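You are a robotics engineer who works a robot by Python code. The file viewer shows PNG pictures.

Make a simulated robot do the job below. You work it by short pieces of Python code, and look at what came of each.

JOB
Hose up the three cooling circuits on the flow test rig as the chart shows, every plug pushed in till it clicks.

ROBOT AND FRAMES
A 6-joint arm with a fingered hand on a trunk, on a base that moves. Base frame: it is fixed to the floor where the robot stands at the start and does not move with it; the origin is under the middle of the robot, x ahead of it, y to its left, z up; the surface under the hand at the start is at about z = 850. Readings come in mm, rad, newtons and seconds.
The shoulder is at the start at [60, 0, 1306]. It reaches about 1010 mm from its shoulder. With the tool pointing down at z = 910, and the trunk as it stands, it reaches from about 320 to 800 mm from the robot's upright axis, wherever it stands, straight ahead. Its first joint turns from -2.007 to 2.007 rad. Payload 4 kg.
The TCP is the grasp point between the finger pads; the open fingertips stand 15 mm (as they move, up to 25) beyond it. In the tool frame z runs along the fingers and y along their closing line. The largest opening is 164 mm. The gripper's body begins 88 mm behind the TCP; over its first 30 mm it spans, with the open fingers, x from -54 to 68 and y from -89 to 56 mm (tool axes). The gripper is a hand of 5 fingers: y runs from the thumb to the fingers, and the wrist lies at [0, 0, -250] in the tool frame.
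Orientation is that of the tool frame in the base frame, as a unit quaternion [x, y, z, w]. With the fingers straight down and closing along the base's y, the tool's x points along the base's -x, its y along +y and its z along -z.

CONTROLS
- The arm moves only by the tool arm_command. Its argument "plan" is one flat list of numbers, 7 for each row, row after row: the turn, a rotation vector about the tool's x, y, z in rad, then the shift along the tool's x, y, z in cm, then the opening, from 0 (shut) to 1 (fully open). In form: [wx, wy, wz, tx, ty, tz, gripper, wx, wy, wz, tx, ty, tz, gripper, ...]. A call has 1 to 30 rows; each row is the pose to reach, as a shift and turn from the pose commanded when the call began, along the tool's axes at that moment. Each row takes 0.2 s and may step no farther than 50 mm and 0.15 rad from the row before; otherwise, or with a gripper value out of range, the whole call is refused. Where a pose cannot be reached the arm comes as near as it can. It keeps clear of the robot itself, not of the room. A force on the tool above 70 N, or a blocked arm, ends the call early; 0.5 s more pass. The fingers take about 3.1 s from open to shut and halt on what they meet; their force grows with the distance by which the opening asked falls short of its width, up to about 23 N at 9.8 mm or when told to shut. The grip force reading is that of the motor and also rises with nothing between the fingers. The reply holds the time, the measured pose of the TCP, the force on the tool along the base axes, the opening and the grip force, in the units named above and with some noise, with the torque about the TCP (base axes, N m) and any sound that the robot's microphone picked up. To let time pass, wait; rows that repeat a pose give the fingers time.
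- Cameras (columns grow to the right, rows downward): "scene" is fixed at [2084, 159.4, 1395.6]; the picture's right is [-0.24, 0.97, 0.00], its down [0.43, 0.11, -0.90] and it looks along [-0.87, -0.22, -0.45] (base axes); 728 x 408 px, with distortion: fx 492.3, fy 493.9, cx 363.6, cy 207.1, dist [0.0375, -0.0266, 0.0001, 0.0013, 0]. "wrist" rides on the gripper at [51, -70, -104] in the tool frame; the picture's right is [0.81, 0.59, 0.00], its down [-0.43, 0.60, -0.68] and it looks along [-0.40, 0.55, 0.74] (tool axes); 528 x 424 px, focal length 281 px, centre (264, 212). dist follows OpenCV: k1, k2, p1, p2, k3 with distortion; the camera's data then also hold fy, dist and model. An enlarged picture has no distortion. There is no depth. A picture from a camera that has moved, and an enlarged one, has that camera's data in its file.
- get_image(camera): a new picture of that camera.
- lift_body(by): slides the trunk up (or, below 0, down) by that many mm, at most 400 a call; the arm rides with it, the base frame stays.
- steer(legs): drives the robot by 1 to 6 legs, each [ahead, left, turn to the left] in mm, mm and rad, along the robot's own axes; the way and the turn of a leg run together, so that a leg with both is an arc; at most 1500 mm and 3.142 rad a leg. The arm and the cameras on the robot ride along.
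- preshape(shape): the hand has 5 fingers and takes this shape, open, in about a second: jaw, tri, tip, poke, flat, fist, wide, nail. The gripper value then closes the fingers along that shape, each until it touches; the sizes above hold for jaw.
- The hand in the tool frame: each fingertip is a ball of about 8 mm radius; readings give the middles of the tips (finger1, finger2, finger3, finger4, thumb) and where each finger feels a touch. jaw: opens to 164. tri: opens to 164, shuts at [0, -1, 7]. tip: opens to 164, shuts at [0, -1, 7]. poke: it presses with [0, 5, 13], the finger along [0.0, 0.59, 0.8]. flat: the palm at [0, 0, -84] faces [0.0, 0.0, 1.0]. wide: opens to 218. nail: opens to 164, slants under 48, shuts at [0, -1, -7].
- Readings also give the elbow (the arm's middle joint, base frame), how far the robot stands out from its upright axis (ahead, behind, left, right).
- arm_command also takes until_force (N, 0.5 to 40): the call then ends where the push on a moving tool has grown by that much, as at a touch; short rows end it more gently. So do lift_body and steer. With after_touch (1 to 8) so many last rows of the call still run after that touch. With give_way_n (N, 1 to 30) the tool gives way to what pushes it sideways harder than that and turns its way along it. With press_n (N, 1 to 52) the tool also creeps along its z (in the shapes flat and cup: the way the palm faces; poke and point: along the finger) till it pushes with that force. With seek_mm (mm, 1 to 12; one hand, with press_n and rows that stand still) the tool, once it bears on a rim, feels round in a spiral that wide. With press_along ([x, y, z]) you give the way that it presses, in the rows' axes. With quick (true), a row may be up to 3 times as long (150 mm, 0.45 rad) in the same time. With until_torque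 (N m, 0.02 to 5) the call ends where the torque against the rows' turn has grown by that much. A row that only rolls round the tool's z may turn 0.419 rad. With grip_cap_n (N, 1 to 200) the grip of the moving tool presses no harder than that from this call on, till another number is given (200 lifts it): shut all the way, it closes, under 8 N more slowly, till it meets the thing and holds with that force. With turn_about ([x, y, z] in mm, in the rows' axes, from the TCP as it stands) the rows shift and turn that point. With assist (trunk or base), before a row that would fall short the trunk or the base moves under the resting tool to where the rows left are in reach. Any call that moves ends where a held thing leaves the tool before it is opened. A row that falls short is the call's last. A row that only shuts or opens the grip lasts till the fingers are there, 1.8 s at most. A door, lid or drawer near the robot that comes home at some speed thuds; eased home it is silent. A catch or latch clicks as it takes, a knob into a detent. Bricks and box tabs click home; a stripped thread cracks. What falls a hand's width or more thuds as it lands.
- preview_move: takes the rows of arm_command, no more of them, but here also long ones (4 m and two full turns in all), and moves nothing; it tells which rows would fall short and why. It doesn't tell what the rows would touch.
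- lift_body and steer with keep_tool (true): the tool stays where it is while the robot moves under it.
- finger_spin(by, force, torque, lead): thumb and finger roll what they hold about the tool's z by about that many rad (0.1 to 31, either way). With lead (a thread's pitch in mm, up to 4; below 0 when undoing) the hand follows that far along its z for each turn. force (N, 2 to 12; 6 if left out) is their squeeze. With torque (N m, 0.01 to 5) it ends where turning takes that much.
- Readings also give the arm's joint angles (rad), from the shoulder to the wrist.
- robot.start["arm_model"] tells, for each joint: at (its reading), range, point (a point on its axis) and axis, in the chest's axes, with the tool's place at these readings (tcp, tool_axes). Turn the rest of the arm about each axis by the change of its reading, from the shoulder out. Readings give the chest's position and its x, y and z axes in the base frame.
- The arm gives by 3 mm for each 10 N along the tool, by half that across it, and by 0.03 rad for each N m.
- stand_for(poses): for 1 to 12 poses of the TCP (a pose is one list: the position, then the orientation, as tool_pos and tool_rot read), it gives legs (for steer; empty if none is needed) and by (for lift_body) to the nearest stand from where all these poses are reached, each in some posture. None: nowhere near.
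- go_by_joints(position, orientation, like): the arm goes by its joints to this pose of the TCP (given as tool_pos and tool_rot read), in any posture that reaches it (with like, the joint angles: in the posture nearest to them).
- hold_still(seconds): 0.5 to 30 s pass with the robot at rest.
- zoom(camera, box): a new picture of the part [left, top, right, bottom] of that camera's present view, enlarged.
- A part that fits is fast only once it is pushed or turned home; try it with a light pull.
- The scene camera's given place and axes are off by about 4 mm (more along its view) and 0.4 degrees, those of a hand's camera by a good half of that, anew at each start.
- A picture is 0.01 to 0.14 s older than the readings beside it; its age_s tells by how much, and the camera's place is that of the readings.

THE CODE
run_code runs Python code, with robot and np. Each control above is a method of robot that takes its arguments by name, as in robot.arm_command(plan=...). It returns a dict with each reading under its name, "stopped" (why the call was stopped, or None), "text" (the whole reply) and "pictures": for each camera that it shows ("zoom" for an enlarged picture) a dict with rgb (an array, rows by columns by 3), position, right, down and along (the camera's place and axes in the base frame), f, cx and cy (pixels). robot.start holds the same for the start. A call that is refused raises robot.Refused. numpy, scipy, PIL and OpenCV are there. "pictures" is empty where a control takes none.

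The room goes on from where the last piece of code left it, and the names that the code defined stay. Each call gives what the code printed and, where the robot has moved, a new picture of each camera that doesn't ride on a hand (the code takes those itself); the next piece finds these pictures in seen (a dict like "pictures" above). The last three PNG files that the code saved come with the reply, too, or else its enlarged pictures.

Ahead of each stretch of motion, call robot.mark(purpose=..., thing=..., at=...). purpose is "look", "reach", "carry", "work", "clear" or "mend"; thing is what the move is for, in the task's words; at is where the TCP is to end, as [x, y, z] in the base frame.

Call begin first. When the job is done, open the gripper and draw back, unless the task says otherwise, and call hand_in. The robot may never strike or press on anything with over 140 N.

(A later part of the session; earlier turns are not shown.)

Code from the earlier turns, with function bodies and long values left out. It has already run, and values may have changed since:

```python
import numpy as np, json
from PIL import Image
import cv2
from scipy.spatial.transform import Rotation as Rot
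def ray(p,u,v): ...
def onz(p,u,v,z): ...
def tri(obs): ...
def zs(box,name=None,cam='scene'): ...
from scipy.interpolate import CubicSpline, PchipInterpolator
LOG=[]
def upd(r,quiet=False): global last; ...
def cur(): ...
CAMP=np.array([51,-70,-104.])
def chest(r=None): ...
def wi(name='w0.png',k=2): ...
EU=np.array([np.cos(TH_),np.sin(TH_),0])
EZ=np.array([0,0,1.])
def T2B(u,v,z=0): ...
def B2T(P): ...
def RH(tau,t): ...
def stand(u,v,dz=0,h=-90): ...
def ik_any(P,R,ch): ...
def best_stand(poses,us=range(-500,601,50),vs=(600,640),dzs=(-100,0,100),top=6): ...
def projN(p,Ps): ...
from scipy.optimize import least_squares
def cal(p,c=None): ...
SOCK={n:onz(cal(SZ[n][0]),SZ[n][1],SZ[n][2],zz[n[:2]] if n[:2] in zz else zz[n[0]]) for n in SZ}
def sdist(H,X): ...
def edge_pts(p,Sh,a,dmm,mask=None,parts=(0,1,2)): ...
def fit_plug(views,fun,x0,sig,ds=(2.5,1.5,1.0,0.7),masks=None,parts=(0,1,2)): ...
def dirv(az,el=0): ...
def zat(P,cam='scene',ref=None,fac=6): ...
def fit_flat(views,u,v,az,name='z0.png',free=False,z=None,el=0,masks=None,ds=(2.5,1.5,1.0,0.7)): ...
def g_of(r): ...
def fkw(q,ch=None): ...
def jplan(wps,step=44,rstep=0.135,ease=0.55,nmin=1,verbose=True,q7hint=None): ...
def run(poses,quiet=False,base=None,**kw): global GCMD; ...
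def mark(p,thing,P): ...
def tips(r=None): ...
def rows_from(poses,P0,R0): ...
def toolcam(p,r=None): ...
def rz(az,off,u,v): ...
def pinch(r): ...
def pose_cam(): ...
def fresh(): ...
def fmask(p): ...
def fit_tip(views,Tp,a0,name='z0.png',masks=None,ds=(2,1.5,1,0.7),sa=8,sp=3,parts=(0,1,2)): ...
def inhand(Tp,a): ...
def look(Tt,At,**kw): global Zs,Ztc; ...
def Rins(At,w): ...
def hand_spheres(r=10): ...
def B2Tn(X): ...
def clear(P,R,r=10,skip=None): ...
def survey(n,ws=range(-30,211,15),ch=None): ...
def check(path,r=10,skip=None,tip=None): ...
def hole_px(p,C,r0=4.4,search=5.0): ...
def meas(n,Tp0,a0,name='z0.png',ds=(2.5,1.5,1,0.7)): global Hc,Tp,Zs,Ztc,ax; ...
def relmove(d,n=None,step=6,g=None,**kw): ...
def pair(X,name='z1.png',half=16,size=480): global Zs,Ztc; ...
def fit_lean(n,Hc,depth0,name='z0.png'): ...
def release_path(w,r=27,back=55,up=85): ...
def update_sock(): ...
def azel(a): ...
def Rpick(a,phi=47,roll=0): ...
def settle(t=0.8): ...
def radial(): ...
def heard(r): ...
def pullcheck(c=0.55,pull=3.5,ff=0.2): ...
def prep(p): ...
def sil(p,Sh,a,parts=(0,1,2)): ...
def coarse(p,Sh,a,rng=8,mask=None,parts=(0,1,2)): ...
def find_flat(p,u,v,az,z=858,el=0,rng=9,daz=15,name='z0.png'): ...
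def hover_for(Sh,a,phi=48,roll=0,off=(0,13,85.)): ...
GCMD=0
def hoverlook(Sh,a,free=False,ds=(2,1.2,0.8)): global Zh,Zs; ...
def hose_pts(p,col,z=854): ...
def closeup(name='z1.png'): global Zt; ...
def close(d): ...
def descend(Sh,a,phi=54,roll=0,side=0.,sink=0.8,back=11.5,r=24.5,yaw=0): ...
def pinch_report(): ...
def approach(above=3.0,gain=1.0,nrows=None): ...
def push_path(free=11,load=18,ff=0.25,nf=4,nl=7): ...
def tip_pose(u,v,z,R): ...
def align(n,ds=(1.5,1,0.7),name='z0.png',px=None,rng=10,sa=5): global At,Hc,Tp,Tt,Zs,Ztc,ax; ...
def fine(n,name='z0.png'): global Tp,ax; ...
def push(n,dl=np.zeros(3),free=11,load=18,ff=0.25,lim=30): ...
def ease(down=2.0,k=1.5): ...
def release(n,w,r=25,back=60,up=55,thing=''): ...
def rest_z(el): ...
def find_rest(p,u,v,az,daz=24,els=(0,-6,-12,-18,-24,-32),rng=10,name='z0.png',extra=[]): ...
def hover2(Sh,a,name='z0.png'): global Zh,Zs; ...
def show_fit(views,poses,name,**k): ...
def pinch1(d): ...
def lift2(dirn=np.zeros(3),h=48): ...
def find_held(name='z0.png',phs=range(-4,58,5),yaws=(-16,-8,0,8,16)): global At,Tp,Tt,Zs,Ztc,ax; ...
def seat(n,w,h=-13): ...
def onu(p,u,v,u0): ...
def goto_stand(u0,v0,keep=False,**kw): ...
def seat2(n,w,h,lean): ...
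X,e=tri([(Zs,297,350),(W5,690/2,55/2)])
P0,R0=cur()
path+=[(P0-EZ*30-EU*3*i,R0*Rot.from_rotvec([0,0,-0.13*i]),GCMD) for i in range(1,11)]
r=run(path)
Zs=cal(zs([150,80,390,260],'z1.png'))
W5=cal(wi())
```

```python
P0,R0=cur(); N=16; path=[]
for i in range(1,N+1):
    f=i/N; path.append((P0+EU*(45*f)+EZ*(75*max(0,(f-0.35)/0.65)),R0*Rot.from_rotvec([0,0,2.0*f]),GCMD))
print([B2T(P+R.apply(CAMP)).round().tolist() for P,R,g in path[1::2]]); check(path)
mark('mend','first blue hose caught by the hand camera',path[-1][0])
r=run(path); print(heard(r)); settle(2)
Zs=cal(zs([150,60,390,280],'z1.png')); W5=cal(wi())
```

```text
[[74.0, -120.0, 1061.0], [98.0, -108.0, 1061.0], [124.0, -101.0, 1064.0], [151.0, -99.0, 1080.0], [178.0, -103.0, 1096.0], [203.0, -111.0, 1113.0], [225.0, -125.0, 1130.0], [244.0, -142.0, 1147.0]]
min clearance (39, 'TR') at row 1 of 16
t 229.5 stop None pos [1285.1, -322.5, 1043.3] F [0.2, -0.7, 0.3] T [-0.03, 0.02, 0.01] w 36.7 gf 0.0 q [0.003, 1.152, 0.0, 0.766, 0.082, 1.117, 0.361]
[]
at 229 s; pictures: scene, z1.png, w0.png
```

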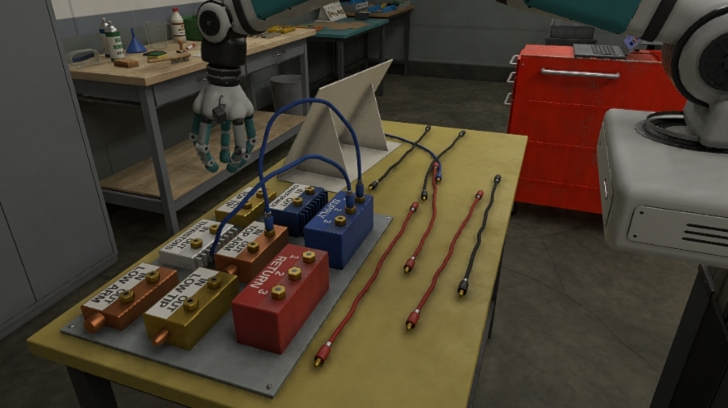

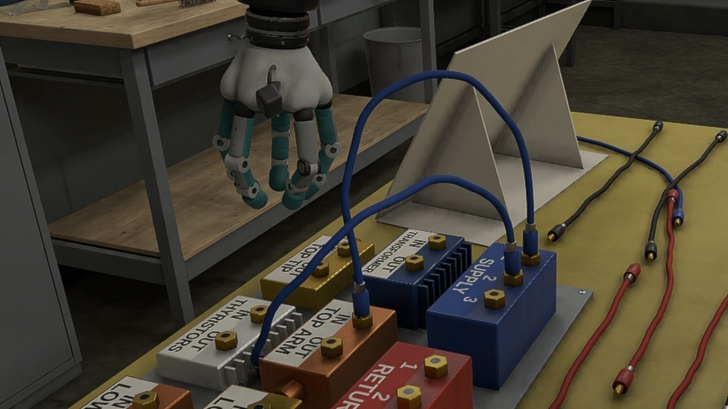

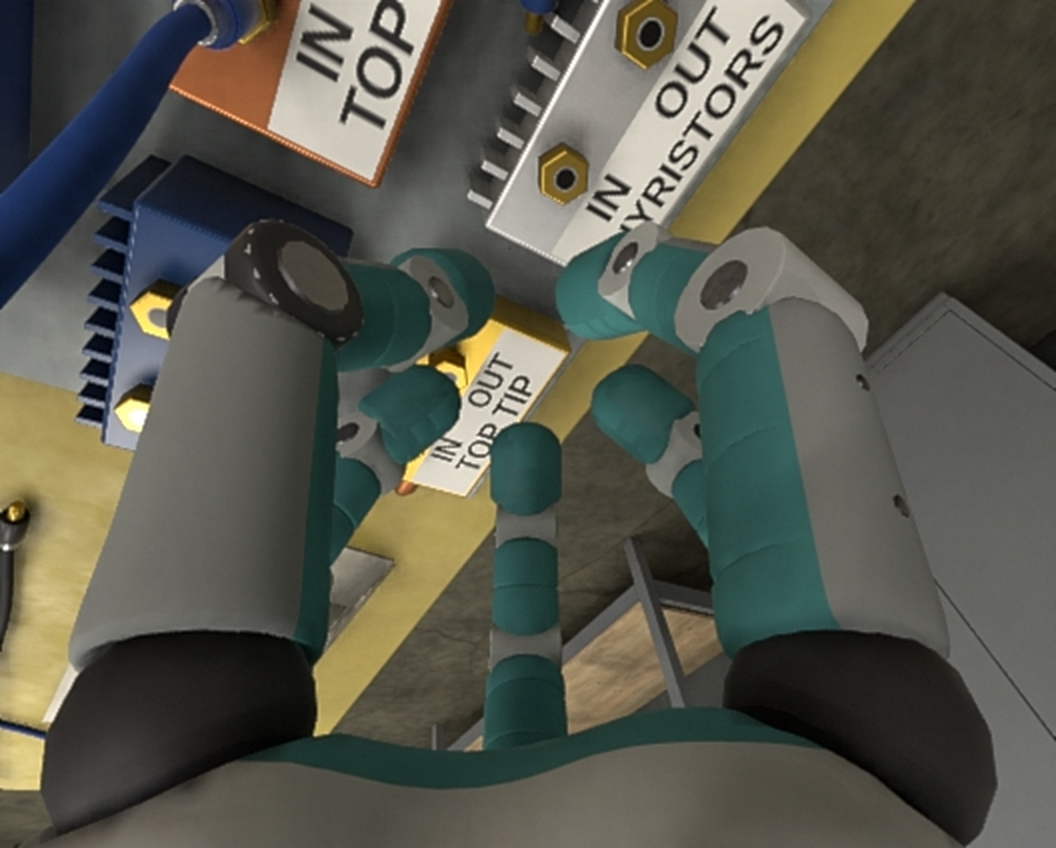

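```python
print('nose',B2T(onz(W5,533/2,26/2,859)),'sleeve',B2T(onz(W5,538/2,4/2,870)))
for px in [(257,358),(270,315),(300,278),(350,225),(400,200),(440,180),(480,190),(510,235)]:
    print(px,[onu(Zs,*px,uu).round().tolist() for uu in (150,220,290,360)])
def widths(p,pts):
    im=p['rgb'].astype(float); m=cv2.GaussianBlur(((im[...,2]-1.25*im[...,1])>2).astype(np.float32),(0,0),0.7)>0.5
    dt=cv2.distanceTransform(m.astype(np.uint8),cv2.DIST_L2,5); return dt
Za=zat(onz(Zs,270,315,930)); Image.fromarray(Za['rgb']).save('z1.png')
```

```text
nose [ 232.31 -194.37  859.  ] sleeve [ 240.01 -190.46  870.  ]
(257, 358) [[150.0, -278.0, 797.0], [220.0, -220.0, 851.0], [290.0, -161.0, 905.0], [360.0, -103.0, 959.0]]
(270, 315) [[150.0, -250.0, 862.0], [220.0, -194.0, 910.0], [290.0, -138.0, 959.0], [360.0, -82.0, 1007.0]]
(300, 278) [[150.0, -201.0, 920.0], [220.0, -150.0, 963.0], [290.0, -98.0, 1006.0], [360.0, -47.0, 1049.0]]
(350, 225) [[150.0, -129.0, 996.0], [220.0, -84.0, 1032.0], [290.0, -39.0, 1068.0], [360.0, 6.0, 1104.0]]
(400, 200) [[150.0, -66.0, 1034.0], [220.0, -27.0, 1067.0], [290.0, 12.0, 1099.0], [360.0, 51.0, 1132.0]]
(440, 180) [[150.0, -20.0, 1062.0], [220.0, 15.0, 1092.0], [290.0, 50.0, 1122.0], [360.0, 85.0, 1152.0]]
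(480, 190) [[150.0, 24.0, 1058.0], [220.0, 55.0, 1088.0], [290.0, 86.0, 1118.0], [360.0, 117.0, 1149.0]]
(510, 235) [[150.0, 55.0, 1014.0], [220.0, 83.0, 1048.0], [290.0, 111.0, 1083.0], [360.0, 140.0, 1117.0]]
at 229 s; pictures: z1.png
```

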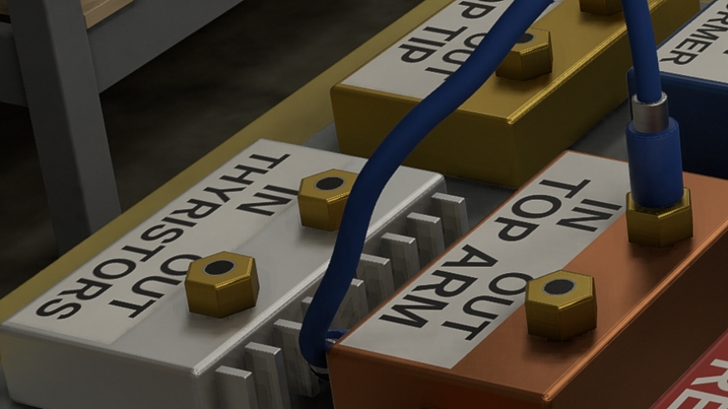

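```python
mark('mend','second blue hose, loose plug',cur()[0]+185*EU)
r=goto_stand(360,625); settle(); fresh(); W5=cal(wi()); Zs=cal(zs([170,130,370,280],'z1.png'))
```

```text
t 231.4 stop None pos [1468.4, -338.8, 1043.1] F [-0.3, 0.4, 0.6] T [-0.04, 0.01, 0.01] w 36.7 gf 0.1 q [0.005, 1.148, 0.0, 0.771, 0.082, 1.115, 0.358]
leg [ -5.64 184.71   0.  ] now [ 363.17  623.88 1286.5 ] -91.3 []
at 231 s; pictures: scene, w0.png, z1.png
```

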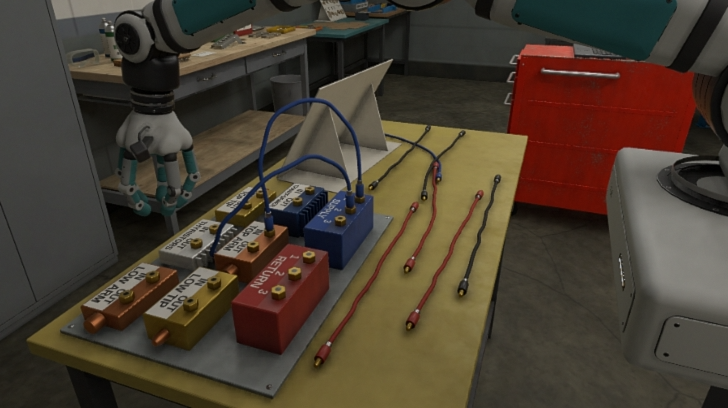

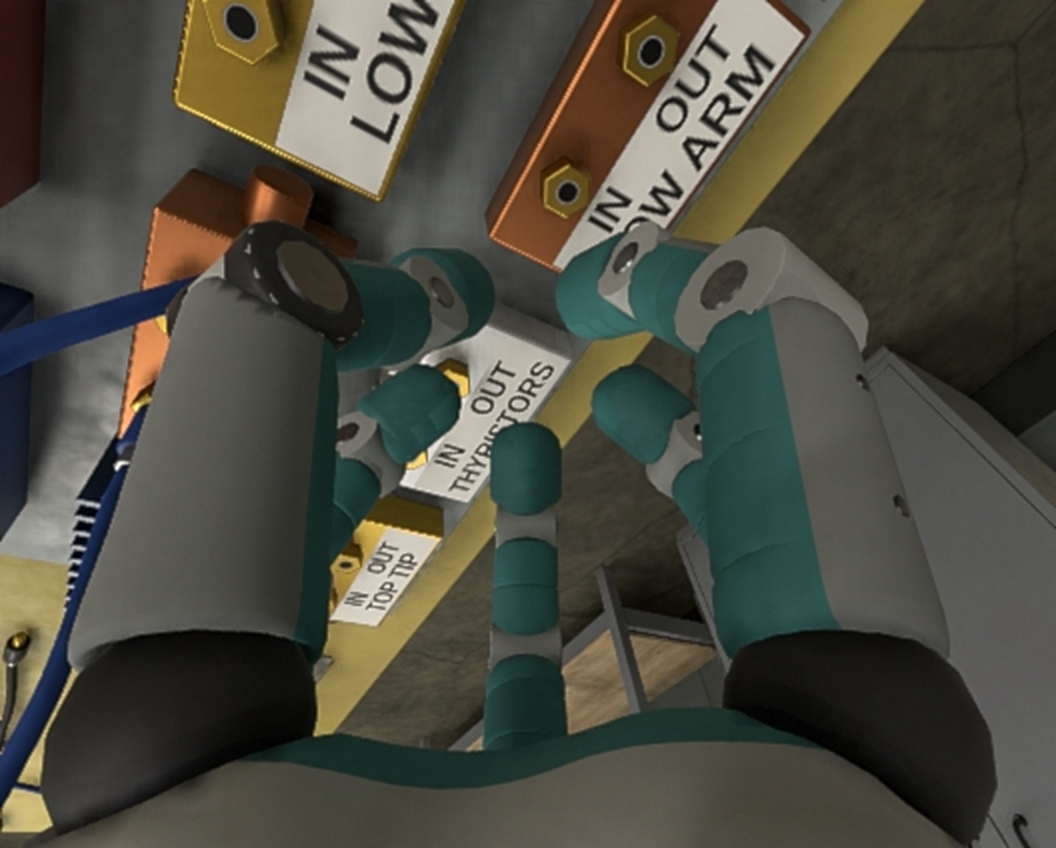

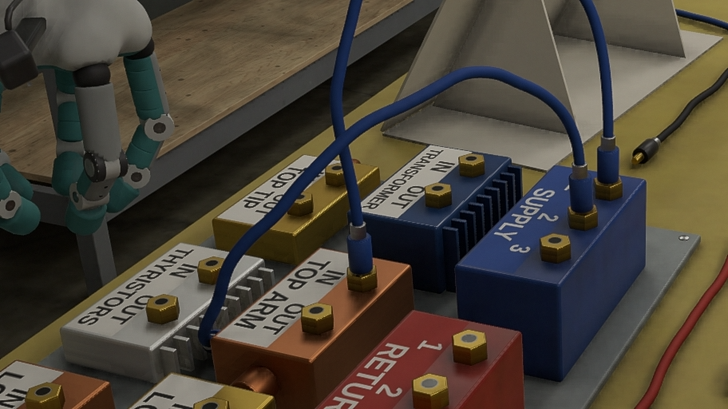

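```python
def densify(poly,n=20):
    poly=np.array(poly,float); t=np.r_[0,np.cumsum(np.linalg.norm(np.diff(poly,axis=0),axis=1))]; return CubicSpline(t,poly)(np.linspace(0,t[-1],n*len(poly)))
def match(pA,polyA,pB,pts):
    D=densify(polyA); out=[]
    for q in pts:
        c=[tri([(pA,*x),(pB,*q)]) for x in D]; j=int(np.argmin([e[1][0] for e in c])); out.append(c[j][0]); print(q,B2T(c[j][0]),round(c[j][1][0],2),D[j].round())
    return np.array(out)
polyS=[(208,338),(207,322),(217,298),(227,270),(250,238),(290,198),(330,155),(360,125),(410,102),(450,80),(485,72),(530,87),(565,115),(578,150)]
Xh=match(Zs,polyS,W5,[(2,180),(25,170),(50,161),(75,153),(92,147)])
print('TCP',B2T(cur()[0]))
```

```text
(2, 180) [ 303.3   -81.99 1020.37] 0.1 [278. 209.]
(25, 170) [ 307.99  -88.43 1013.48] 0.24 [266. 221.]
(50, 161) [ 311.67  -95.86 1005.3 ] 0.19 [254. 234.]
(75, 153) [ 314.55 -103.95  995.89] 0.08 [242. 247.]
(92, 147) [ 316.59 -109.83  988.06] 0.25 [234. 257.]
TCP [ 359.08 -193.94 1042.68]
at 231 s; pictures: none, as the robot has not moved
```

```python
D=densify([(208,338),(207,322),(217,298),(227,270),(234,257),(254,234),(278,209)],3)
nose=T2B(232.3,-193,859)
def curve(us): return np.array([T2B(*onu(Zs,*x,u_)) for x,u_ in zip(D,us)])
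def res(x):
    C=curve(x[3:]); a=x[:3]/np.linalg.norm(x[:3]); C=np.r_[[nose+a*k for k in (30,49)],C]
    T=np.diff(C,axis=0); L=np.linalg.norm(T,axis=1); T=T/L[:,None]
    dm=[np.linalg.norm(np.cross(C[i+1]-X_,T[i]))*0.3 for X_ in Xh[[0,2,4]] for i in [int(np.argmin(np.linalg.norm((C[1:]+C[:-1])/2-X_,axis=1)))]]
    return np.r_[(np.diff(T,axis=0)/np.sqrt((L[1:]+L[:-1])/2)[:,None]).ravel()*6,dm,(np.linalg.norm(x[:3])-1),0.2*np.linalg.norm(np.cross(nose+a*13-ray(cal(LOGW),269,2)[0],ray(cal(LOGW),269,2)[1])) if 'LOGW' in globals() else 0]
x=least_squares(res,np.r_[0.8,0.3,0.45,np.linspace(292,312,len(D))]).x
C=curve(x[3:]); a_=x[:3]/np.linalg.norm(x[:3]); print('plug dir',azel(-a_),'ferrule',B2T(nose+49*a_)); print(B2Tn(C)[::2].round(1))
def Rside(a,naz,phi):
    a=a/np.linalg.norm(a); n=dirv(naz); n=n-(n@a)*a; n/=np.linalg.norm(n); s_,c_=np.sin(np.radians(phi)),np.cos(np.radians(phi)); y=-s_*a+c_*n; z=c_*a+s_*n
    return Rot.from_matrix(np.c_[np.cross(y,z),y,z]),n
j=int(np.argmin(abs(C[:,2]-945))); Q=C[j]; aQ=(C[j-1]-C[j+1]); aQ/=np.linalg.norm(aQ); print('Q',B2T(Q),azel(aQ),'from ferrule',np.linalg.norm(np.diff(np.r_[[nose+49*a_],C[:j+1]],axis=0),axis=1).sum())
for naz in (130,150,170,190):
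    for phi in (30,38):
        R,nn=Rside(aQ,naz,phi); P=Q-R.apply([0,18,6.5]); print(naz,phi,'wrist dir',np.round(azel(-R.apply([0,0,1]))),'cam',B2T(P+R.apply(CAMP)).round(),clear(P,R,25),round(ik_any(P,R,chest())[1],2))
```

```text
plug dir (np.float64(205.1840575253821), np.float64(-32.44245167573547)) ferrule [ 269.72 -175.4   885.29]
[[ 281.7 -168.5  895.6]
 [ 303.1 -149.6  924.3]
 [ 310.8 -137.3  942.1]
 [ 314.6 -127.5  956.6]
 [ 316.6 -120.5  969.7]
 [ 317.1 -114.2  981.4]
 [ 316.1 -107.7  991.3]
 [ 313.9 -100.9  999.7]
 [ 310.8  -94.1 1006.9]
 [ 307.2  -87.8 1013.7]
 [ 303.4  -82.1 1020.7]]
Q [ 310.83 -137.29  942.08] (np.float64(244.6297376899299), np.float64(-52.12393200787161)) from ferrule 80.77981797792393
130 30 wrist dir [15. 52.] cam [ 389. -220. 1040.] (6, 'LT') -0.1
130 38 wrist dir [ 3. 49.] cam [ 388. -234. 1026.] (2, 'LT') -0.09
150 30 wrist dir [20. 45.] cam [ 420. -206. 1019.] (-1, 'LT') -0.13
150 38 wrist dir [11. 40.] cam [ 420. -219. 1005.] (-5, 'LT') -0.06
170 30 wrist dir [26. 38.] cam [ 443. -184.  996.] (-10, 'LTi*') -0.1
170 38 wrist dir [19. 33.] cam [ 444. -196.  981.] (-11, 'LTi*') -0.05
190 30 wrist dir [34. 32.] cam [ 457. -154.  971.] (-9, 'LT') -0.09
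190 38 wrist dir [28. 26.] cam [ 458. -165.  954.] (-11, 'LT') -0.06
at 231 s; pictures: none, as the robot has not moved
```

```python
for zq in (942,960):
  j=int(np.argmin(abs(C[:,2]-zq))); Q=C[j]; aQ=(C[j-1]-C[j+1]); aQ/=np.linalg.norm(aQ); print('Q',B2T(Q),np.round(azel(aQ)))
  for naz in (30,50,90,100,110,120):
    for phi in (22,30,38):
        R,nn=Rside(aQ,naz,phi); P=Q-R.apply([0,18,6.5]); ms=[round(float(ik_any(P,R,stand(u0,624,dz))[1]),2) for u0,dz in ((363,-20),(363,60),(460,-20))]
        if max(ms)>0.05: print(naz,phi,'wrist dir',np.round(azel(-R.apply([0,0,1]))),'thumb',round(azel(-R.apply([0,1,0]))[0]),'cam',B2T(P+R.apply(CAMP)).round(),clear(P,R,25),ms,ik_any(P,R,chest())[0])
```

```text
Q [ 310.83 -137.29  942.08] [245. -52.]
30 22 wrist dir [100.  65.] thumb 207 cam [ 201.  -90. 1033.] (15, 'TAo*') [0.42, 0.28, 0.22] [ 0.12  0.97  0.    1.45  0.43  0.33 -2.58]
30 30 wrist dir [119.  66.] thumb 210 cam [ 189. -102. 1023.] (12, 'TAo*') [0.27, 0.18, 0.17] [ 0.16  1.02  0.    1.35  0.56  0.52 -2.73]
30 38 wrist dir [138.  65.] thumb 213 cam [ 179. -114. 1011.] (10, 'TAo*') [0.21, 0.15, 0.15] [ 0.2   1.09  0.    1.21  0.61  0.71 -2.79]
50 22 wrist dir [87. 72.] thumb 227 cam [ 216. -133. 1059.] (25, 'TA') [0.47, 0.46, 0.25] [ 0.07  1.01  0.    1.33  0.03  0.49 -2.53]
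50 30 wrist dir [110.  77.] thumb 229 cam [ 207. -148. 1050.] (25, 'TA') [0.33, 0.31, 0.18] [ 0.1   1.08  0.    1.18  0.16  0.69 -2.67]
50 38 wrist dir [148.  79.] thumb 230 cam [ 198. -161. 1038.] (21, 'TA') [0.27, 0.25, 0.16] [ 0.13  1.17  0.    0.99  0.23  0.91 -2.73]
90 22 wrist dir [33. 68.] thumb 274 cam [ 302. -201. 1078.] (23, 'LT') [0.21, 0.26, 0.05] [-0.07  1.1   0.    1.16 -0.49  0.74 -2.79]
90 30 wrist dir [12. 71.] thumb 271 cam [ 299. -218. 1068.] (21, 'LT') [0.11, 0.13, -0.03] [-0.06  1.21  0.    0.93 -0.39  0.98 -2.89]
100 22 wrist dir [29. 65.] thumb 283 cam [ 327. -207. 1074.] (20, 'LT') [0.14, 0.2, 0.01] [-0.1   1.11  0.    1.16 -0.6   0.77 -2.86]
100 30 wrist dir [10. 66.] thumb 280 cam [ 325. -224. 1064.] (17, 'LT') [0.04, 0.07, -0.08] [-0.1   1.23  0.    0.93 -0.5   1.   -2.96]
110 22 wrist dir [27. 61.] thumb 292 cam [ 349. -209. 1068.] (17, 'LT') [0.08, 0.14, -0.03] [-0.12  1.12  0.    1.16 -0.7   0.78 -2.92]
120 22 wrist dir [27. 57.] thumb 299 cam [ 370. -208. 1061.] (13, 'LT') [0.03, 0.09, -0.06] [-0.14  1.13  0.    1.18 -0.79  0.79 -2.97]
Q [ 315.77 -123.77  963.34] [254. -61.]
30 22 wrist dir [124.  69.] thumb 210 cam [ 194.  -94. 1046.] (33, 'TAo*') [0.34, 0.26, 0.23] [ 0.16  0.97  0.    1.37  0.48  0.58 -2.66]
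30 30 wrist dir [144.  67.] thumb 213 cam [ 184. -105. 1033.] (29, 'TAo*') [0.27, 0.21, 0.2] [ 0.2   1.04  0.    1.24  0.55  0.77 -2.73]
30 38 wrist dir [161.  63.] thumb 216 cam [ 176. -116. 1019.] (24, 'TAo*') [0.24, 0.2, 0.2] [ 0.23  1.14  0.    1.08  0.59  0.97 -2.76]
50 22 wrist dir [120.  76.] thumb 229 cam [ 207. -135. 1066.] (42, 'TAo*') [0.27, 0.24, 0.13] [ 0.11  1.01  0.    1.25  0.23  0.7  -2.73]
50 30 wrist dir [155.  77.] thumb 231 cam [ 199. -149. 1054.] (40, 'TAo*') [0.22, 0.19, 0.11] [ 0.14  1.1   0.    1.07  0.29  0.92 -2.78]
50 38 wrist dir [182.  73.] thumb 233 cam [ 193. -162. 1041.] (36, 'TAo*') [0.2, 0.19, 0.11] [ 0.16  1.23  0.    0.85  0.32  1.15 -2.8 ]
110 30 wrist dir [360.  71.] thumb 288 cam [ 334. -224. 1074.] (38, 'LT') [-0.06, -0.09, 0.06] [-0.08  1.19  0.    0.93 -0.38  1.08  3.07]
110 38 wrist dir [340.  67.] thumb 285 cam [ 334. -237. 1060.] (34, 'LT') [-0.02, -9.0, 0.1] [-0.09  1.38  0.    0.59 -0.38  1.36  3.02]
120 22 wrist dir [25. 68.] thumb 299 cam [ 356. -207. 1082.] (37, 'LTi*') [-0.03, -0.09, 0.11] [-0.1   1.06  0.    1.19 -0.5   0.82  3.04]
120 30 wrist dir [ 5. 66.] thumb 296 cam [ 358. -222. 1069.] (35, 'LTi*') [-0.01, -0.04, 0.11] [-0.12  1.18  0.    0.98 -0.49  1.05  3.01]
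120 38 wrist dir [349.  62.] thumb 293 cam [ 359. -235. 1055.] (32, 'LT') [0.04, 0.04, 0.14] [-0.13  1.34  0.    0.69 -0.49  1.3   2.97]
at 231 s; pictures: none, as the robot has not moved
```

```python
j=int(np.argmin(abs(C[:,2]-952))); Q=C[j]; aQ=(C[j-1]-C[j+1]); aQ/=np.linalg.norm(aQ); print('Q',B2T(Q),np.round(azel(aQ)))
for naz,phi in ((115,28),(125,28),(135,28),(125,35)):
    R,nn=Rside(aQ,naz,phi); P=Q-R.apply([0,18,6.5]); Pv=Q-R.apply([0,8,65])
    at=np.array([0,-np.sin(np.radians(phi)),np.cos(np.radians(phi))]); Rr=Rins(at,45); pp=np.array([0,14,7.])
    poses=[(P,R),(Pv,R),(SOCK['THi']+160*EZ-Rr.apply(pp),Rr),(SOCK['THi']+15*EZ-Rr.apply(pp),Rr)]
    print(naz,phi,np.round(azel(-R.apply([0,0,1]))),clear(P,R,25))
    for x in best_stand(poses,us=(420,480,540,600),vs=(624,),dzs=(-60,-20,40,100),top=3): print('   ',x)
```

```text
Q [ 312.99 -132.03  949.6 ] [249. -54.]
115 28 [16. 62.] (22, 'LT')
    (0.05, 540, 624, -60, [0.06, 0.05, 0.53, 0.49])
    (0.01, 540, 624, -20, [0.03, 0.01, 0.58, 0.33])
    (-0.04, 480, 624, -60, [-0.03, -0.04, 0.59, 0.71])
125 28 [18. 58.] (19, 'LT')
    (0.06, 540, 624, -60, [0.08, 0.06, 0.53, 0.49])
    (0.01, 540, 624, -20, [0.04, 0.01, 0.58, 0.33])
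    (-0.02, 480, 624, -60, [-0.0, -0.02, 0.59, 0.71])
135 28 [20. 54.] (15, 'LT')
    (0.06, 540, 624, -60, [0.08, 0.06, 0.53, 0.49])
    (0.01, 540, 624, -20, [0.04, 0.01, 0.58, 0.33])
    (-0.01, 480, 624, -60, [0.01, -0.01, 0.59, 0.71])
125 35 [ 6. 56.] (16, 'LT')
    (0.16, 600, 624, -60, [0.19, 0.16, 0.63, 0.46])
    (0.12, 600, 624, -20, [0.17, 0.12, 0.62, 0.2])
    (0.08, 540, 624, -60, [0.1, 0.08, 0.75, 0.73])
at 231 s; pictures: none, as the robot has not moved
```

```python
import inspect
import time
from PIL import Image
p=robot.get_image(camera='scene')['pictures']['scene']; Image.fromarray(p['rgb']).resize((1456,816)).save('a.png')
p=robot.get_image(camera='wrist')['pictures']['wrist']; Image.fromarray(p['rgb']).resize((1056,848)).save('b.png')
```

```text
ray (p, u, v)
onz (p, u, v, z)
proj (p, P)
tri (obs)
zs (box, name=None, cam='scene')
upd (r, quiet=False)
cur ()
rows_from (poses, P0, R0)
line (P0, R0, g0, P1, R1, g1, step=42, rstep=0.13, ease=True, n=None)
rodr (a, t)
fk (q, full=False)
ik (Pc, Rc, q0, it=60)
chest (r=None)
chest_at (x, y, h, z=1306.4)
ikw (P, R, ch, q0)
margin (q)
wi (name='w0.png', k=2)
full (p, u, v)
height (p, top, bot, zb)
T2B (u, v, z=0)
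B2T (P)
RH (tau, t)
tcp_for (P, R, pp=None)
stand (u, v, dz=0, h=-90)
ik_any (P, R, ch)
azline (p, u, v)
best_stand (poses, us=range(-500, 601, 50), vs=(600, 640), dzs=(-100, 0, 100), top=6)
pk (u, v, tau, th=52)
ins (n, w, h=40, ph=38)
projN (p, Ps)
circ (C, a, r, n=40)
plug_parts (Sh, a, PL={'R': 8, 'L': 26, 'rs': 3.6, 'ls': 13, 'rf': 5.5, 'lf': 10})
draw_plug (im, p, Sh, a, k=1, col=(0, 255, 0), PL={'R': 8, 'L': 26, 'rs': 3.6, 'ls': 13, 'rf': 5.5, 'lf': 10})
base_pose (r=None)
crop (p, u, v, h=12, k=8)
subpix (p, u, v, w=3)
spigot (p, u, v, h=8)
least_squares (fun, x0, jac='2-point', bounds=(-inf, inf), method='trf', ftol=1e-08, xtol=1e-08, gtol=1e-08, x_scale=None, loss='linear', f_scale=1.0, diff_step=None, tr_solver=None, tr_options=None, jac_sparsity=None, max_nfev=None, verbose=0, args=(), kwargs=None, callback=None, workers=None)
is_scene (p)
cal (p, c=None)
BA (OBS, show=True)
hulls (p, Sh, a)
sdist (H, X)
map_coordinates (input, coordinates, output=None, order=3, mode='constant', cval=0.0, prefilter=True)
edge_pts (p, Sh, a, dmm, mask=None, parts=(0, 1, 2))
fit_plug (views, fun, x0, sig, ds=(2.5, 1.5, 1.0, 0.7), masks=None, parts=(0, 1, 2))
dirv (az, el=0)
show_fit (views, poses, name, **k)
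zat (P, cam='scene', ref=None, fac=6)
fit_flat (views, u, v, az, name='z0.png', free=False, z=None, el=0, masks=None, ds=(2.5, 1.5, 1.0, 0.7))
g_of (r)
fkw (q, ch=None)
jplan (wps, step=44, rstep=0.135, ease=0.55, nmin=1, verbose=True, q7hint=None)
run (poses, quiet=False, base=None, **kw)
mark (p, thing, P)
tips (r=None)
toolcam (p, r=None)
rz (az, off, u, v)
pinch (r)
pose_cam ()
fresh ()
fmask (p)
fit_tip (views, Tp, a0, name='z0.png', masks=None, ds=(2, 1.5, 1, 0.7), sa=8, sp=3, parts=(0, 1, 2))
inhand (Tp, a)
look (Tt, At, **kw)
Rins (At, w)
hand_spheres (r=10)
B2Tn (X)
clear (P, R, r=10, skip=None)
survey (n, ws=range(-30, 211, 15), ch=None)
check (path, r=10, skip=None, tip=None)
hole_px (p, C, r0=4.4, search=5.0)
meas (n, Tp0, a0, name='z0.png', ds=(2.5, 1.5, 1, 0.7))
relmove (d, n=None, step=6, g=None, **kw)
pair (X, name='z1.png', half=16, size=480)
fit_lean (n, Hc, depth0, name='z0.png')
release_path (w, r=27, back=55, up=85)
update_sock ()
azel (a)
Rpick (a, phi=47, roll=0)
settle (t=0.8)
align (n, ds=(1.5, 1, 0.7), name='z0.png', px=None, rng=10, sa=5)
approach (above=3.0, gain=1.0, nrows=None)
radial ()
push_path (free=11, load=18, ff=0.25, nf=4, nl=7)
heard (r)
pullcheck (c=0.55, pull=3.5, ff=0.2)
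prep (p)
sil (p, Sh, a, parts=(0, 1, 2))
coarse (p, Sh, a, rng=8, mask=None, parts=(0, 1, 2))
find_flat (p, u, v, az, z=858, el=0, rng=9, daz=15, name='z0.png')
hover_for (Sh, a, phi=48, roll=0, off=(0, 13, 85.0))
hoverlook (Sh, a, free=False, ds=(2, 1.2, 0.8))
hose_pts (p, col, z=854)
descend (Sh, a, phi=54, roll=0, side=0.0, sink=0.8, back=11.5, r=24.5, yaw=0)
closeup (name='z1.png')
close (d)
find_held (name='z0.png', phs=range(-4, 58, 5), yaws=(-16, -8, 0, 8, 16))
tip_pose (u, v, z, R)
pinch_report ()
fine (n, name='z0.png')
ease (down=2.0, k=1.5)
release (n, w, r=25, back=60, up=55, thing='')
rest_z (el)
find_rest (p, u, v, az, daz=24, els=(0, -6, -12, -18, -24, -32), rng=10, name='z0.png', extra=[])
hover2 (Sh, a, name='z0.png')
_show_fit (views, poses, name, E=None, size=400, half=38)
pinch1 (d)
lift2 (dirn=array([0., 0., 0.]), h=48)
seat (n, w, h=-13)
onu (p, u, v, u0)
goto_stand (u0, v0, keep=False, **kw)
seat2 (n, w, h, lean)
widths (p, pts)
densify (poly, n=20)
match (pA, polyA, pB, pts)
curve (us)
res (x)
Rside (a, naz, phi)
at 231 s; pictures: a.png, b.png
```

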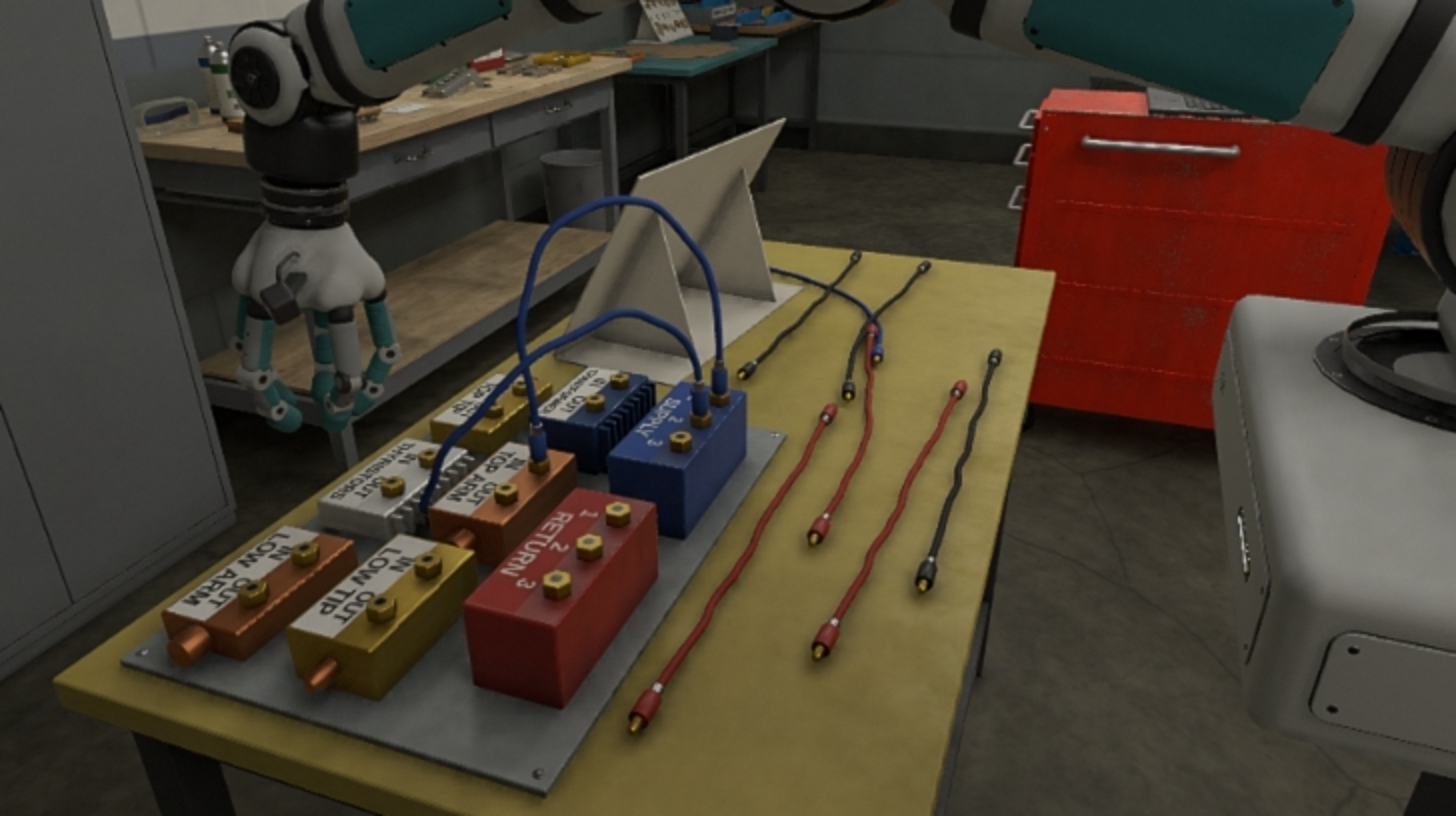

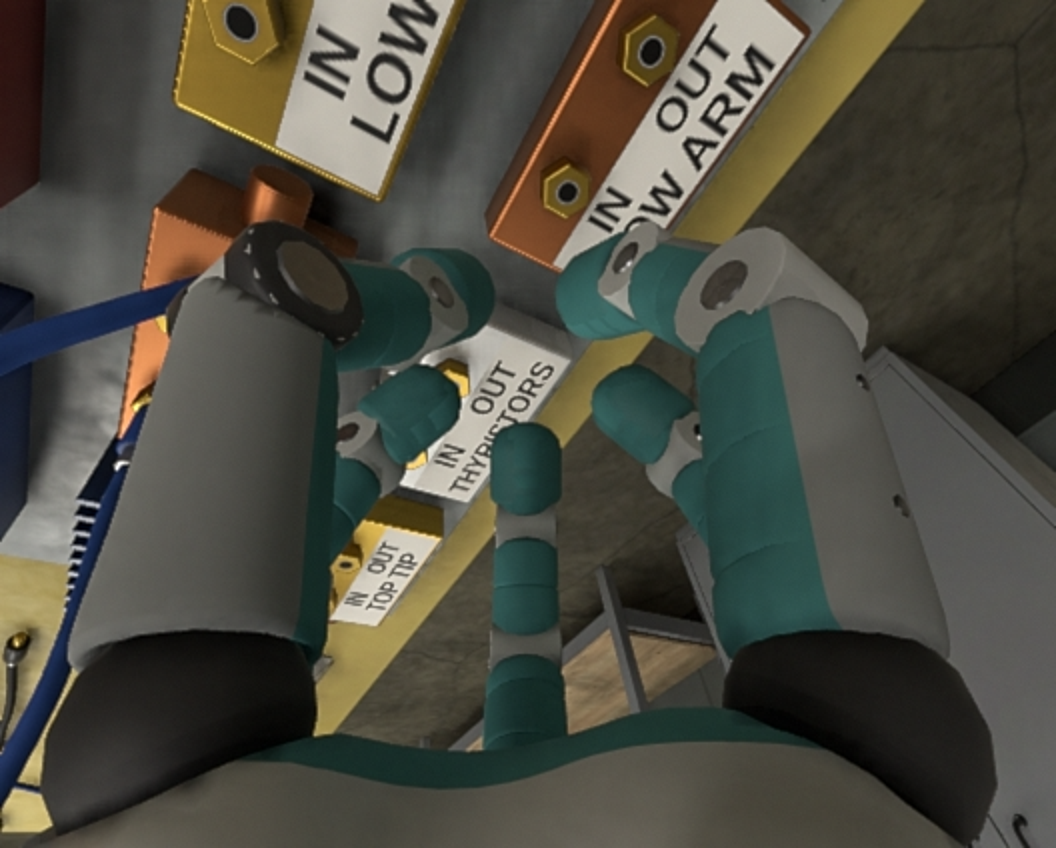

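```python
from scipy.optimize import minimize
def elastica(A,ta,B,tb,L=470,N=24,gr=0.0,init=None,obst=None):
    """A,B end points; ta,tb unit tangents leaving each end (tb None: hinged)"""
    h=L/N
    if init is None:
        s=np.linspace(0,1,N+1)[:,None]; k=L*0.45; t2=EZ if tb is None else tb
        init=(1-s)**3*A+3*s*(1-s)**2*(A+k*ta)+3*s*s*(1-s)*(B+k*t2)+s**3*B
    def res(x):
        X=np.vstack([A,x.reshape(-1,3),B]); D=np.diff(X,axis=0); l=np.linalg.norm(D,axis=1); T=D/l[:,None]
        r=[np.diff(T,axis=0).ravel(),np.sqrt(2)*(T[0]-ta),3*(l-h)]
        if tb is not None: r.append(np.sqrt(2)*(T[-1]+tb))
        if gr: r.append(np.sqrt(gr*np.maximum(X[1:-1,2]-500,1)))
        if obst is not None: r.append(0.3*np.maximum(0,obst[None,:,3]+4-np.linalg.norm(X[1:-1,None]-obst[None,:,:3],axis=2)).max(1))
        return np.concatenate(r)
    x=least_squares(res,init[1:-1].ravel(),max_nfev=300).x
    return np.vstack([A,x.reshape(-1,3),B])
def arch(n1,n2,**k): return elastica(SOCK[n1]+36*EZ,EZ,SOCK[n2]+36*EZ,EZ,**k)
def dens(X,step=6):
    s=np.r_[0,np.cumsum(np.linalg.norm(np.diff(X,axis=0),axis=1))]; t=np.linspace(0,s[-1],int(s[-1]/step)+2); return np.c_[[np.interp(t,s,X[:,i]) for i in range(3)]].T
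def overlay(p,curves,name,k=1):
    im=cv2.resize(p['rgb'],None,fx=k,fy=k,interpolation=cv2.INTER_CUBIC); im=(255*(im/255.)**0.8).astype(np.uint8)
    for X,col in curves:
        ok=((X-p['position'])@p['along'])>20
        for c in projN(p,X[ok]): cv2.circle(im,(int(c[0]*k),int(c[1]*k)),2,col,-1)
    Image.fromarray(im).save(name)
t0=time.time(); A1=arch('S1','TAi'); print(time.time()-t0,B2Tn(A1)[:,2].max())
Z=cal(zs([170,80,430,300],None)); overlay(Z,[(A1,(0,255,0)),(np.array(C),(255,255,0))],'a.png',2)
print(np.array(C).shape,B2Tn(np.array(C))[::max(1,len(C)//20)].round())
for l in LOG:
    if 'pop' in l['text']: print(l['text'])
```

```text
0.019148588180541992 1151.786803561184
(21, 3) [[ 282. -168.  896.]
 [ 296. -157.  913.]
 [ 303. -150.  924.]
 [ 308. -143.  934.]
 [ 311. -137.  942.]
 [ 313. -132.  950.]
 [ 315. -128.  957.]
 [ 316. -124.  963.]
 [ 317. -120.  970.]
 [ 317. -117.  976.]
 [ 317. -114.  981.]
 [ 317. -111.  987.]
 [ 316. -108.  991.]
 [ 315. -104.  996.]
 [ 314. -101. 1000.]
 [ 312.  -97. 1003.]
 [ 311.  -94. 1007.]
 [ 309.  -91. 1010.]
 [ 307.  -88. 1014.]
 [ 305.  -85. 1017.]
 [ 303.  -82. 1021.]]
time: 215.9
tool_pos: [1270.4, -321.9, 1136.6]
tool_rot: [0.993, 0.096, 0.023, 0.059]
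force: [0.0, 0.6, -0.6]
torque: [-0.08, -0.01, 0.01]
width: 36.7
gripper_force: 0.1
shape: jaw
fingertips: [[24.8, -7.5, 5.6], [15.0, 21.4, 6.8], [-16.0, 20.9, 7.0], [-24.4, -8.2, 7.3], [0.2, -26.2, 6.5]]
joint angles: [0.024, 1.22, 0.0, 0.757, 0.086, 1.059, -0.37]
elbow: [1309.6, 92.8, 1510.9]
trunk travel left (down, up): [-954.0, 36.0]
robot x, y, heading: [1362.5, 493.9, -1.684]
stands out: [885.0, 330.0, 308.0, 308.0]
chest position: [1363.0, 489.7, 1425.7]
chest axes: [[-0.1155, -0.9933, -0.0027], [0.9933, -0.1155, -0.0008], [0.0005, -0.0028, 1.0]]
heard: pop
stops so far: 1
at 231 s; pictures: a.png
```

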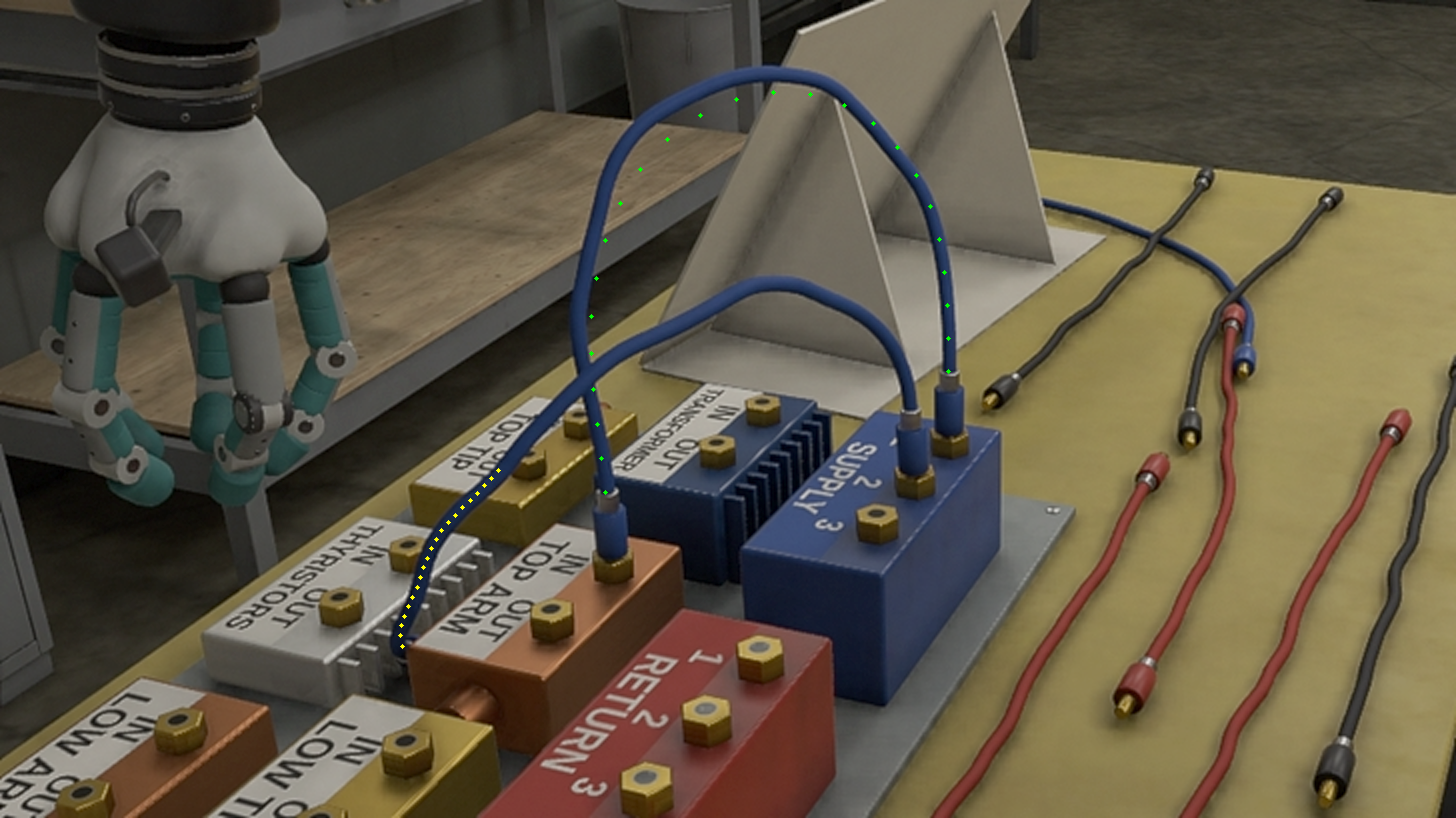

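```python
A1=arch('S1','TAi',L=500)
C=np.array(C)
up=elastica(C[-1],(C[-1]-C[-3])/np.linalg.norm(C[-1]-C[-3]),SOCK['S2']+36*EZ,EZ,L=320,N=16)
HOS={'B1':dens(A1),'B2':dens(np.vstack([C,up[1:]]))}
overlay(Z,[(A1,(0,255,0)),(up,(255,255,0))],'a.png',2)
def hclear(P,R,r=10,skip=()):
    S=hand_spheres(r); Xb=P+R.apply(S[:,:3]); out={}
    for n,H in HOS.items():
        if n in skip: continue
        d=np.linalg.norm(Xb[:,None]-H[None],axis=2).min(1)-S[:,3]-4; out[n]=(int(round(d[:-2].min())),int(round(d[-2:].min())))
    return out
for iq in (5,7,9):
    Q=C[iq]; aQ=(C[iq-1]-C[iq+2]); aQ/=np.linalg.norm(aQ); print('Q',B2T(Q),azel(aQ), 'from ferrule',np.linalg.norm(np.diff(C[:iq+1],axis=0),axis=1).sum()+20)
    for naz in (95,110,125,140,160,180):
        for phi in (25,35):
            R,n=Rside(aQ,naz,phi); P=Q-R.apply([0,0,7])
            ms=[round(ik_any(P,R,stand(u0,624,-60))[1],2) for u0 in (400,500,600,700)]
            print(naz,phi,'z axis',np.round(azel(R.apply([0,0,-1]))),'clear',clear(P,R,28),hclear(P,R,28),ms)
```

```text
Q [ 312.99 -132.03  949.6 ] (np.float64(249.9419295460621), np.float64(-55.91171256562502)) from ferrule 92.96877281625255
95 25 z axis [24. 73.] clear (28, 'LT') {'B1': (78, 121), 'B2': (-8, 100)} [np.float64(-0.04), np.float64(-0.07), np.float64(0.11), np.float64(0.3)]
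95 35 z axis [349.  73.] clear (27, 'LT') {'B1': (80, 134), 'B2': (-1, 110)} [np.float64(-0.1), np.float64(-0.04), np.float64(0.12), -9]
110 25 z axis [21. 66.] clear (24, 'LT') {'B1': (74, 151), 'B2': (-2, 103)} [np.float64(-0.13), np.float64(0.0), np.float64(0.19), np.float64(0.4)]
110 35 z axis [357.  65.] clear (23, 'LT') {'B1': (78, 164), 'B2': (3, 112)} [np.float64(-0.1), np.float64(0.03), np.float64(0.19), np.float64(0.21)]
125 25 z axis [22. 60.] clear (18, 'LTi*') {'B1': (73, 176), 'B2': (3, 106)} [np.float64(-0.08), np.float64(0.05), np.float64(0.23), np.float64(0.46)]
125 35 z axis [ 4. 57.] clear (17, 'LTi*') {'B1': (78, 188), 'B2': (8, 114)} [np.float64(-0.04), np.float64(0.07), np.float64(0.22), np.float64(0.41)]
140 25 z axis [25. 55.] clear (13, 'LTi*') {'B1': (76, 195), 'B2': (8, 107)} [np.float64(-0.04), np.float64(0.07), np.float64(0.24), np.float64(0.48)]
140 35 z axis [10. 50.] clear (11, 'LTi*') {'B1': (81, 207), 'B2': (10, 115)} [np.float64(-0.0), np.float64(0.08), np.float64(0.21), np.float64(0.39)]
160 25 z axis [30. 49.] clear (12, 'LTi*') {'B1': (82, 213), 'B2': (13, 109)} [np.float64(-0.0), np.float64(0.06), np.float64(0.2), np.float64(0.43)]
160 35 z axis [19. 43.] clear (8, 'LTi*') {'B1': (87, 226), 'B2': (11, 117)} [np.float64(0.01), np.float64(0.05), np.float64(0.14), np.float64(0.29)]
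180 25 z axis [36. 43.] clear (13, 'LT') {'B1': (84, 225), 'B2': (13, 110)} [np.float64(0.01), np.float64(0.02), np.float64(0.09), np.float64(0.27)]
180 35 z axis [27. 36.] clear (10, 'LT') {'B1': (90, 237), 'B2': (11, 118)} [np.float64(-0.0), np.float64(-0.01), np.float64(0.03), np.float64(0.12)]
Q [ 315.77 -123.77  963.34] (np.float64(256.2808681721741), np.float64(-61.2322922068998)) from ferrule 109.24880413687731
95 25 z axis [17. 80.] clear (44, 'LT') {'B1': (72, 115), 'B2': (-6, 107)} [np.float64(-0.11), np.float64(0.05), np.float64(0.21), np.float64(0.19)]
95 35 z axis [326.  77.] clear (43, 'LT') {'B1': (77, 127), 'B2': (0, 116)} [np.float64(-0.09), np.float64(0.05), np.float64(-0.02), -9]
110 25 z axis [15. 73.] clear (39, 'LTi*') {'B1': (72, 145), 'B2': (1, 111)} [np.float64(0.01), np.float64(0.16), np.float64(0.34), np.float64(0.39)]
110 35 z axis [345.  70.] clear (37, 'LTi*') {'B1': (76, 157), 'B2': (6, 118)} [np.float64(0.02), np.float64(0.16), np.float64(0.2), -9]
125 25 z axis [18. 67.] clear (32, 'LTi*') {'B1': (70, 170), 'B2': (8, 112)} [np.float64(0.1), np.float64(0.25), np.float64(0.43), np.float64(0.56)]
125 35 z axis [357.  62.] clear (29, 'LTi*') {'B1': (77, 183), 'B2': (10, 119)} [np.float64(0.1), np.float64(0.22), np.float64(0.36), np.float64(0.3)]
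140 25 z axis [23. 61.] clear (27, 'LTi*') {'B1': (73, 190), 'B2': (13, 113)} [np.float64(0.16), np.float64(0.3), np.float64(0.49), np.float64(0.71)]
140 35 z axis [ 7. 56.] clear (25, 'LTi*') {'B1': (79, 203), 'B2': (10, 119)} [np.float64(0.15), np.float64(0.25), np.float64(0.4), np.float64(0.51)]
160 25 z axis [30. 54.] clear (27, 'LTi*') {'B1': (80, 209), 'B2': (13, 114)} [np.float64(0.21), np.float64(0.32), np.float64(0.5), np.float64(0.76)]
160 35 z axis [17. 48.] clear (24, 'LTi*') {'B1': (85, 222), 'B2': (11, 119)} [np.float64(0.17), np.float64(0.24), np.float64(0.36), np.float64(0.54)]
180 25 z axis [37. 49.] clear (31, 'LT') {'B1': (84, 221), 'B2': (8, 114)} [np.float64(0.22), np.float64(0.28), np.float64(0.42), np.float64(0.7)]
180 35 z axis [28. 41.] clear (28, 'LT') {'B1': (90, 234), 'B2': (11, 120)} [np.float64(0.15), np.float64(0.17), np.float64(0.23), np.float64(0.37)]
Q [ 317.06 -117.35  975.74] (np.float64(268.8004705750093), np.float64(-60.73241129983124)) from ferrule 123.2785365920932
95 25 z axis [55. 85.] clear (55, 'LTi*') {'B1': (64, 101), 'B2': (-7, 106)} [np.float64(0.02), np.float64(0.18), np.float64(0.32), np.float64(0.12)]
95 35 z axis [305.  83.] clear (54, 'LTi*') {'B1': (69, 115), 'B2': (0, 118)} [np.float64(0.0), np.float64(0.14), np.float64(-0.0), -9]
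110 25 z axis [31. 78.] clear (50, 'LTi*') {'B1': (68, 132), 'B2': (1, 112)} [np.float64(0.13), np.float64(0.3), np.float64(0.47), np.float64(0.36)]
110 35 z axis [345.  76.] clear (48, 'LTi*') {'B1': (71, 146), 'B2': (6, 120)} [np.float64(0.11), np.float64(0.25), np.float64(0.22), -9]
125 25 z axis [29. 72.] clear (46, 'LTi*') {'B1': (65, 159), 'B2': (9, 115)} [np.float64(0.22), np.float64(0.4), np.float64(0.59), np.float64(0.55)]
125 35 z axis [ 1. 68.] clear (44, 'LTi*') {'B1': (72, 173), 'B2': (11, 120)} [np.float64(0.19), np.float64(0.32), np.float64(0.41), np.float64(0.33)]
140 25 z axis [33. 65.] clear (43, 'LTi*') {'B1': (67, 181), 'B2': (13, 116)} [np.float64(0.28), np.float64(0.45), np.float64(0.67), np.float64(0.73)]
140 35 z axis [12. 61.] clear (40, 'LTi*') {'B1': (75, 194), 'B2': (11, 121)} [np.float64(0.22), np.float64(0.35), np.float64(0.51), np.float64(0.57)]
160 25 z axis [39. 58.] clear (41, 'LTi*') {'B1': (74, 201), 'B2': (13, 117)} [np.float64(0.3), np.float64(0.46), np.float64(0.7), np.float64(0.95)]
160 35 z axis [24. 53.] clear (37, 'LTi*') {'B1': (81, 215), 'B2': (11, 121)} [np.float64(0.22), np.float64(0.31), np.float64(0.46), np.float64(0.68)]
180 25 z axis [46. 52.] clear (40, 'R') {'B1': (83, 214), 'B2': (7, 116)} [np.float64(0.24), np.float64(0.35), np.float64(0.58), np.float64(1.01)]
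180 35 z axis [34. 45.] clear (37, 'R') {'B1': (89, 228), 'B2': (9, 121)} [np.float64(0.14), np.float64(0.18), np.float64(0.27), np.float64(0.46)]
at 231 s; pictures: a.png
```

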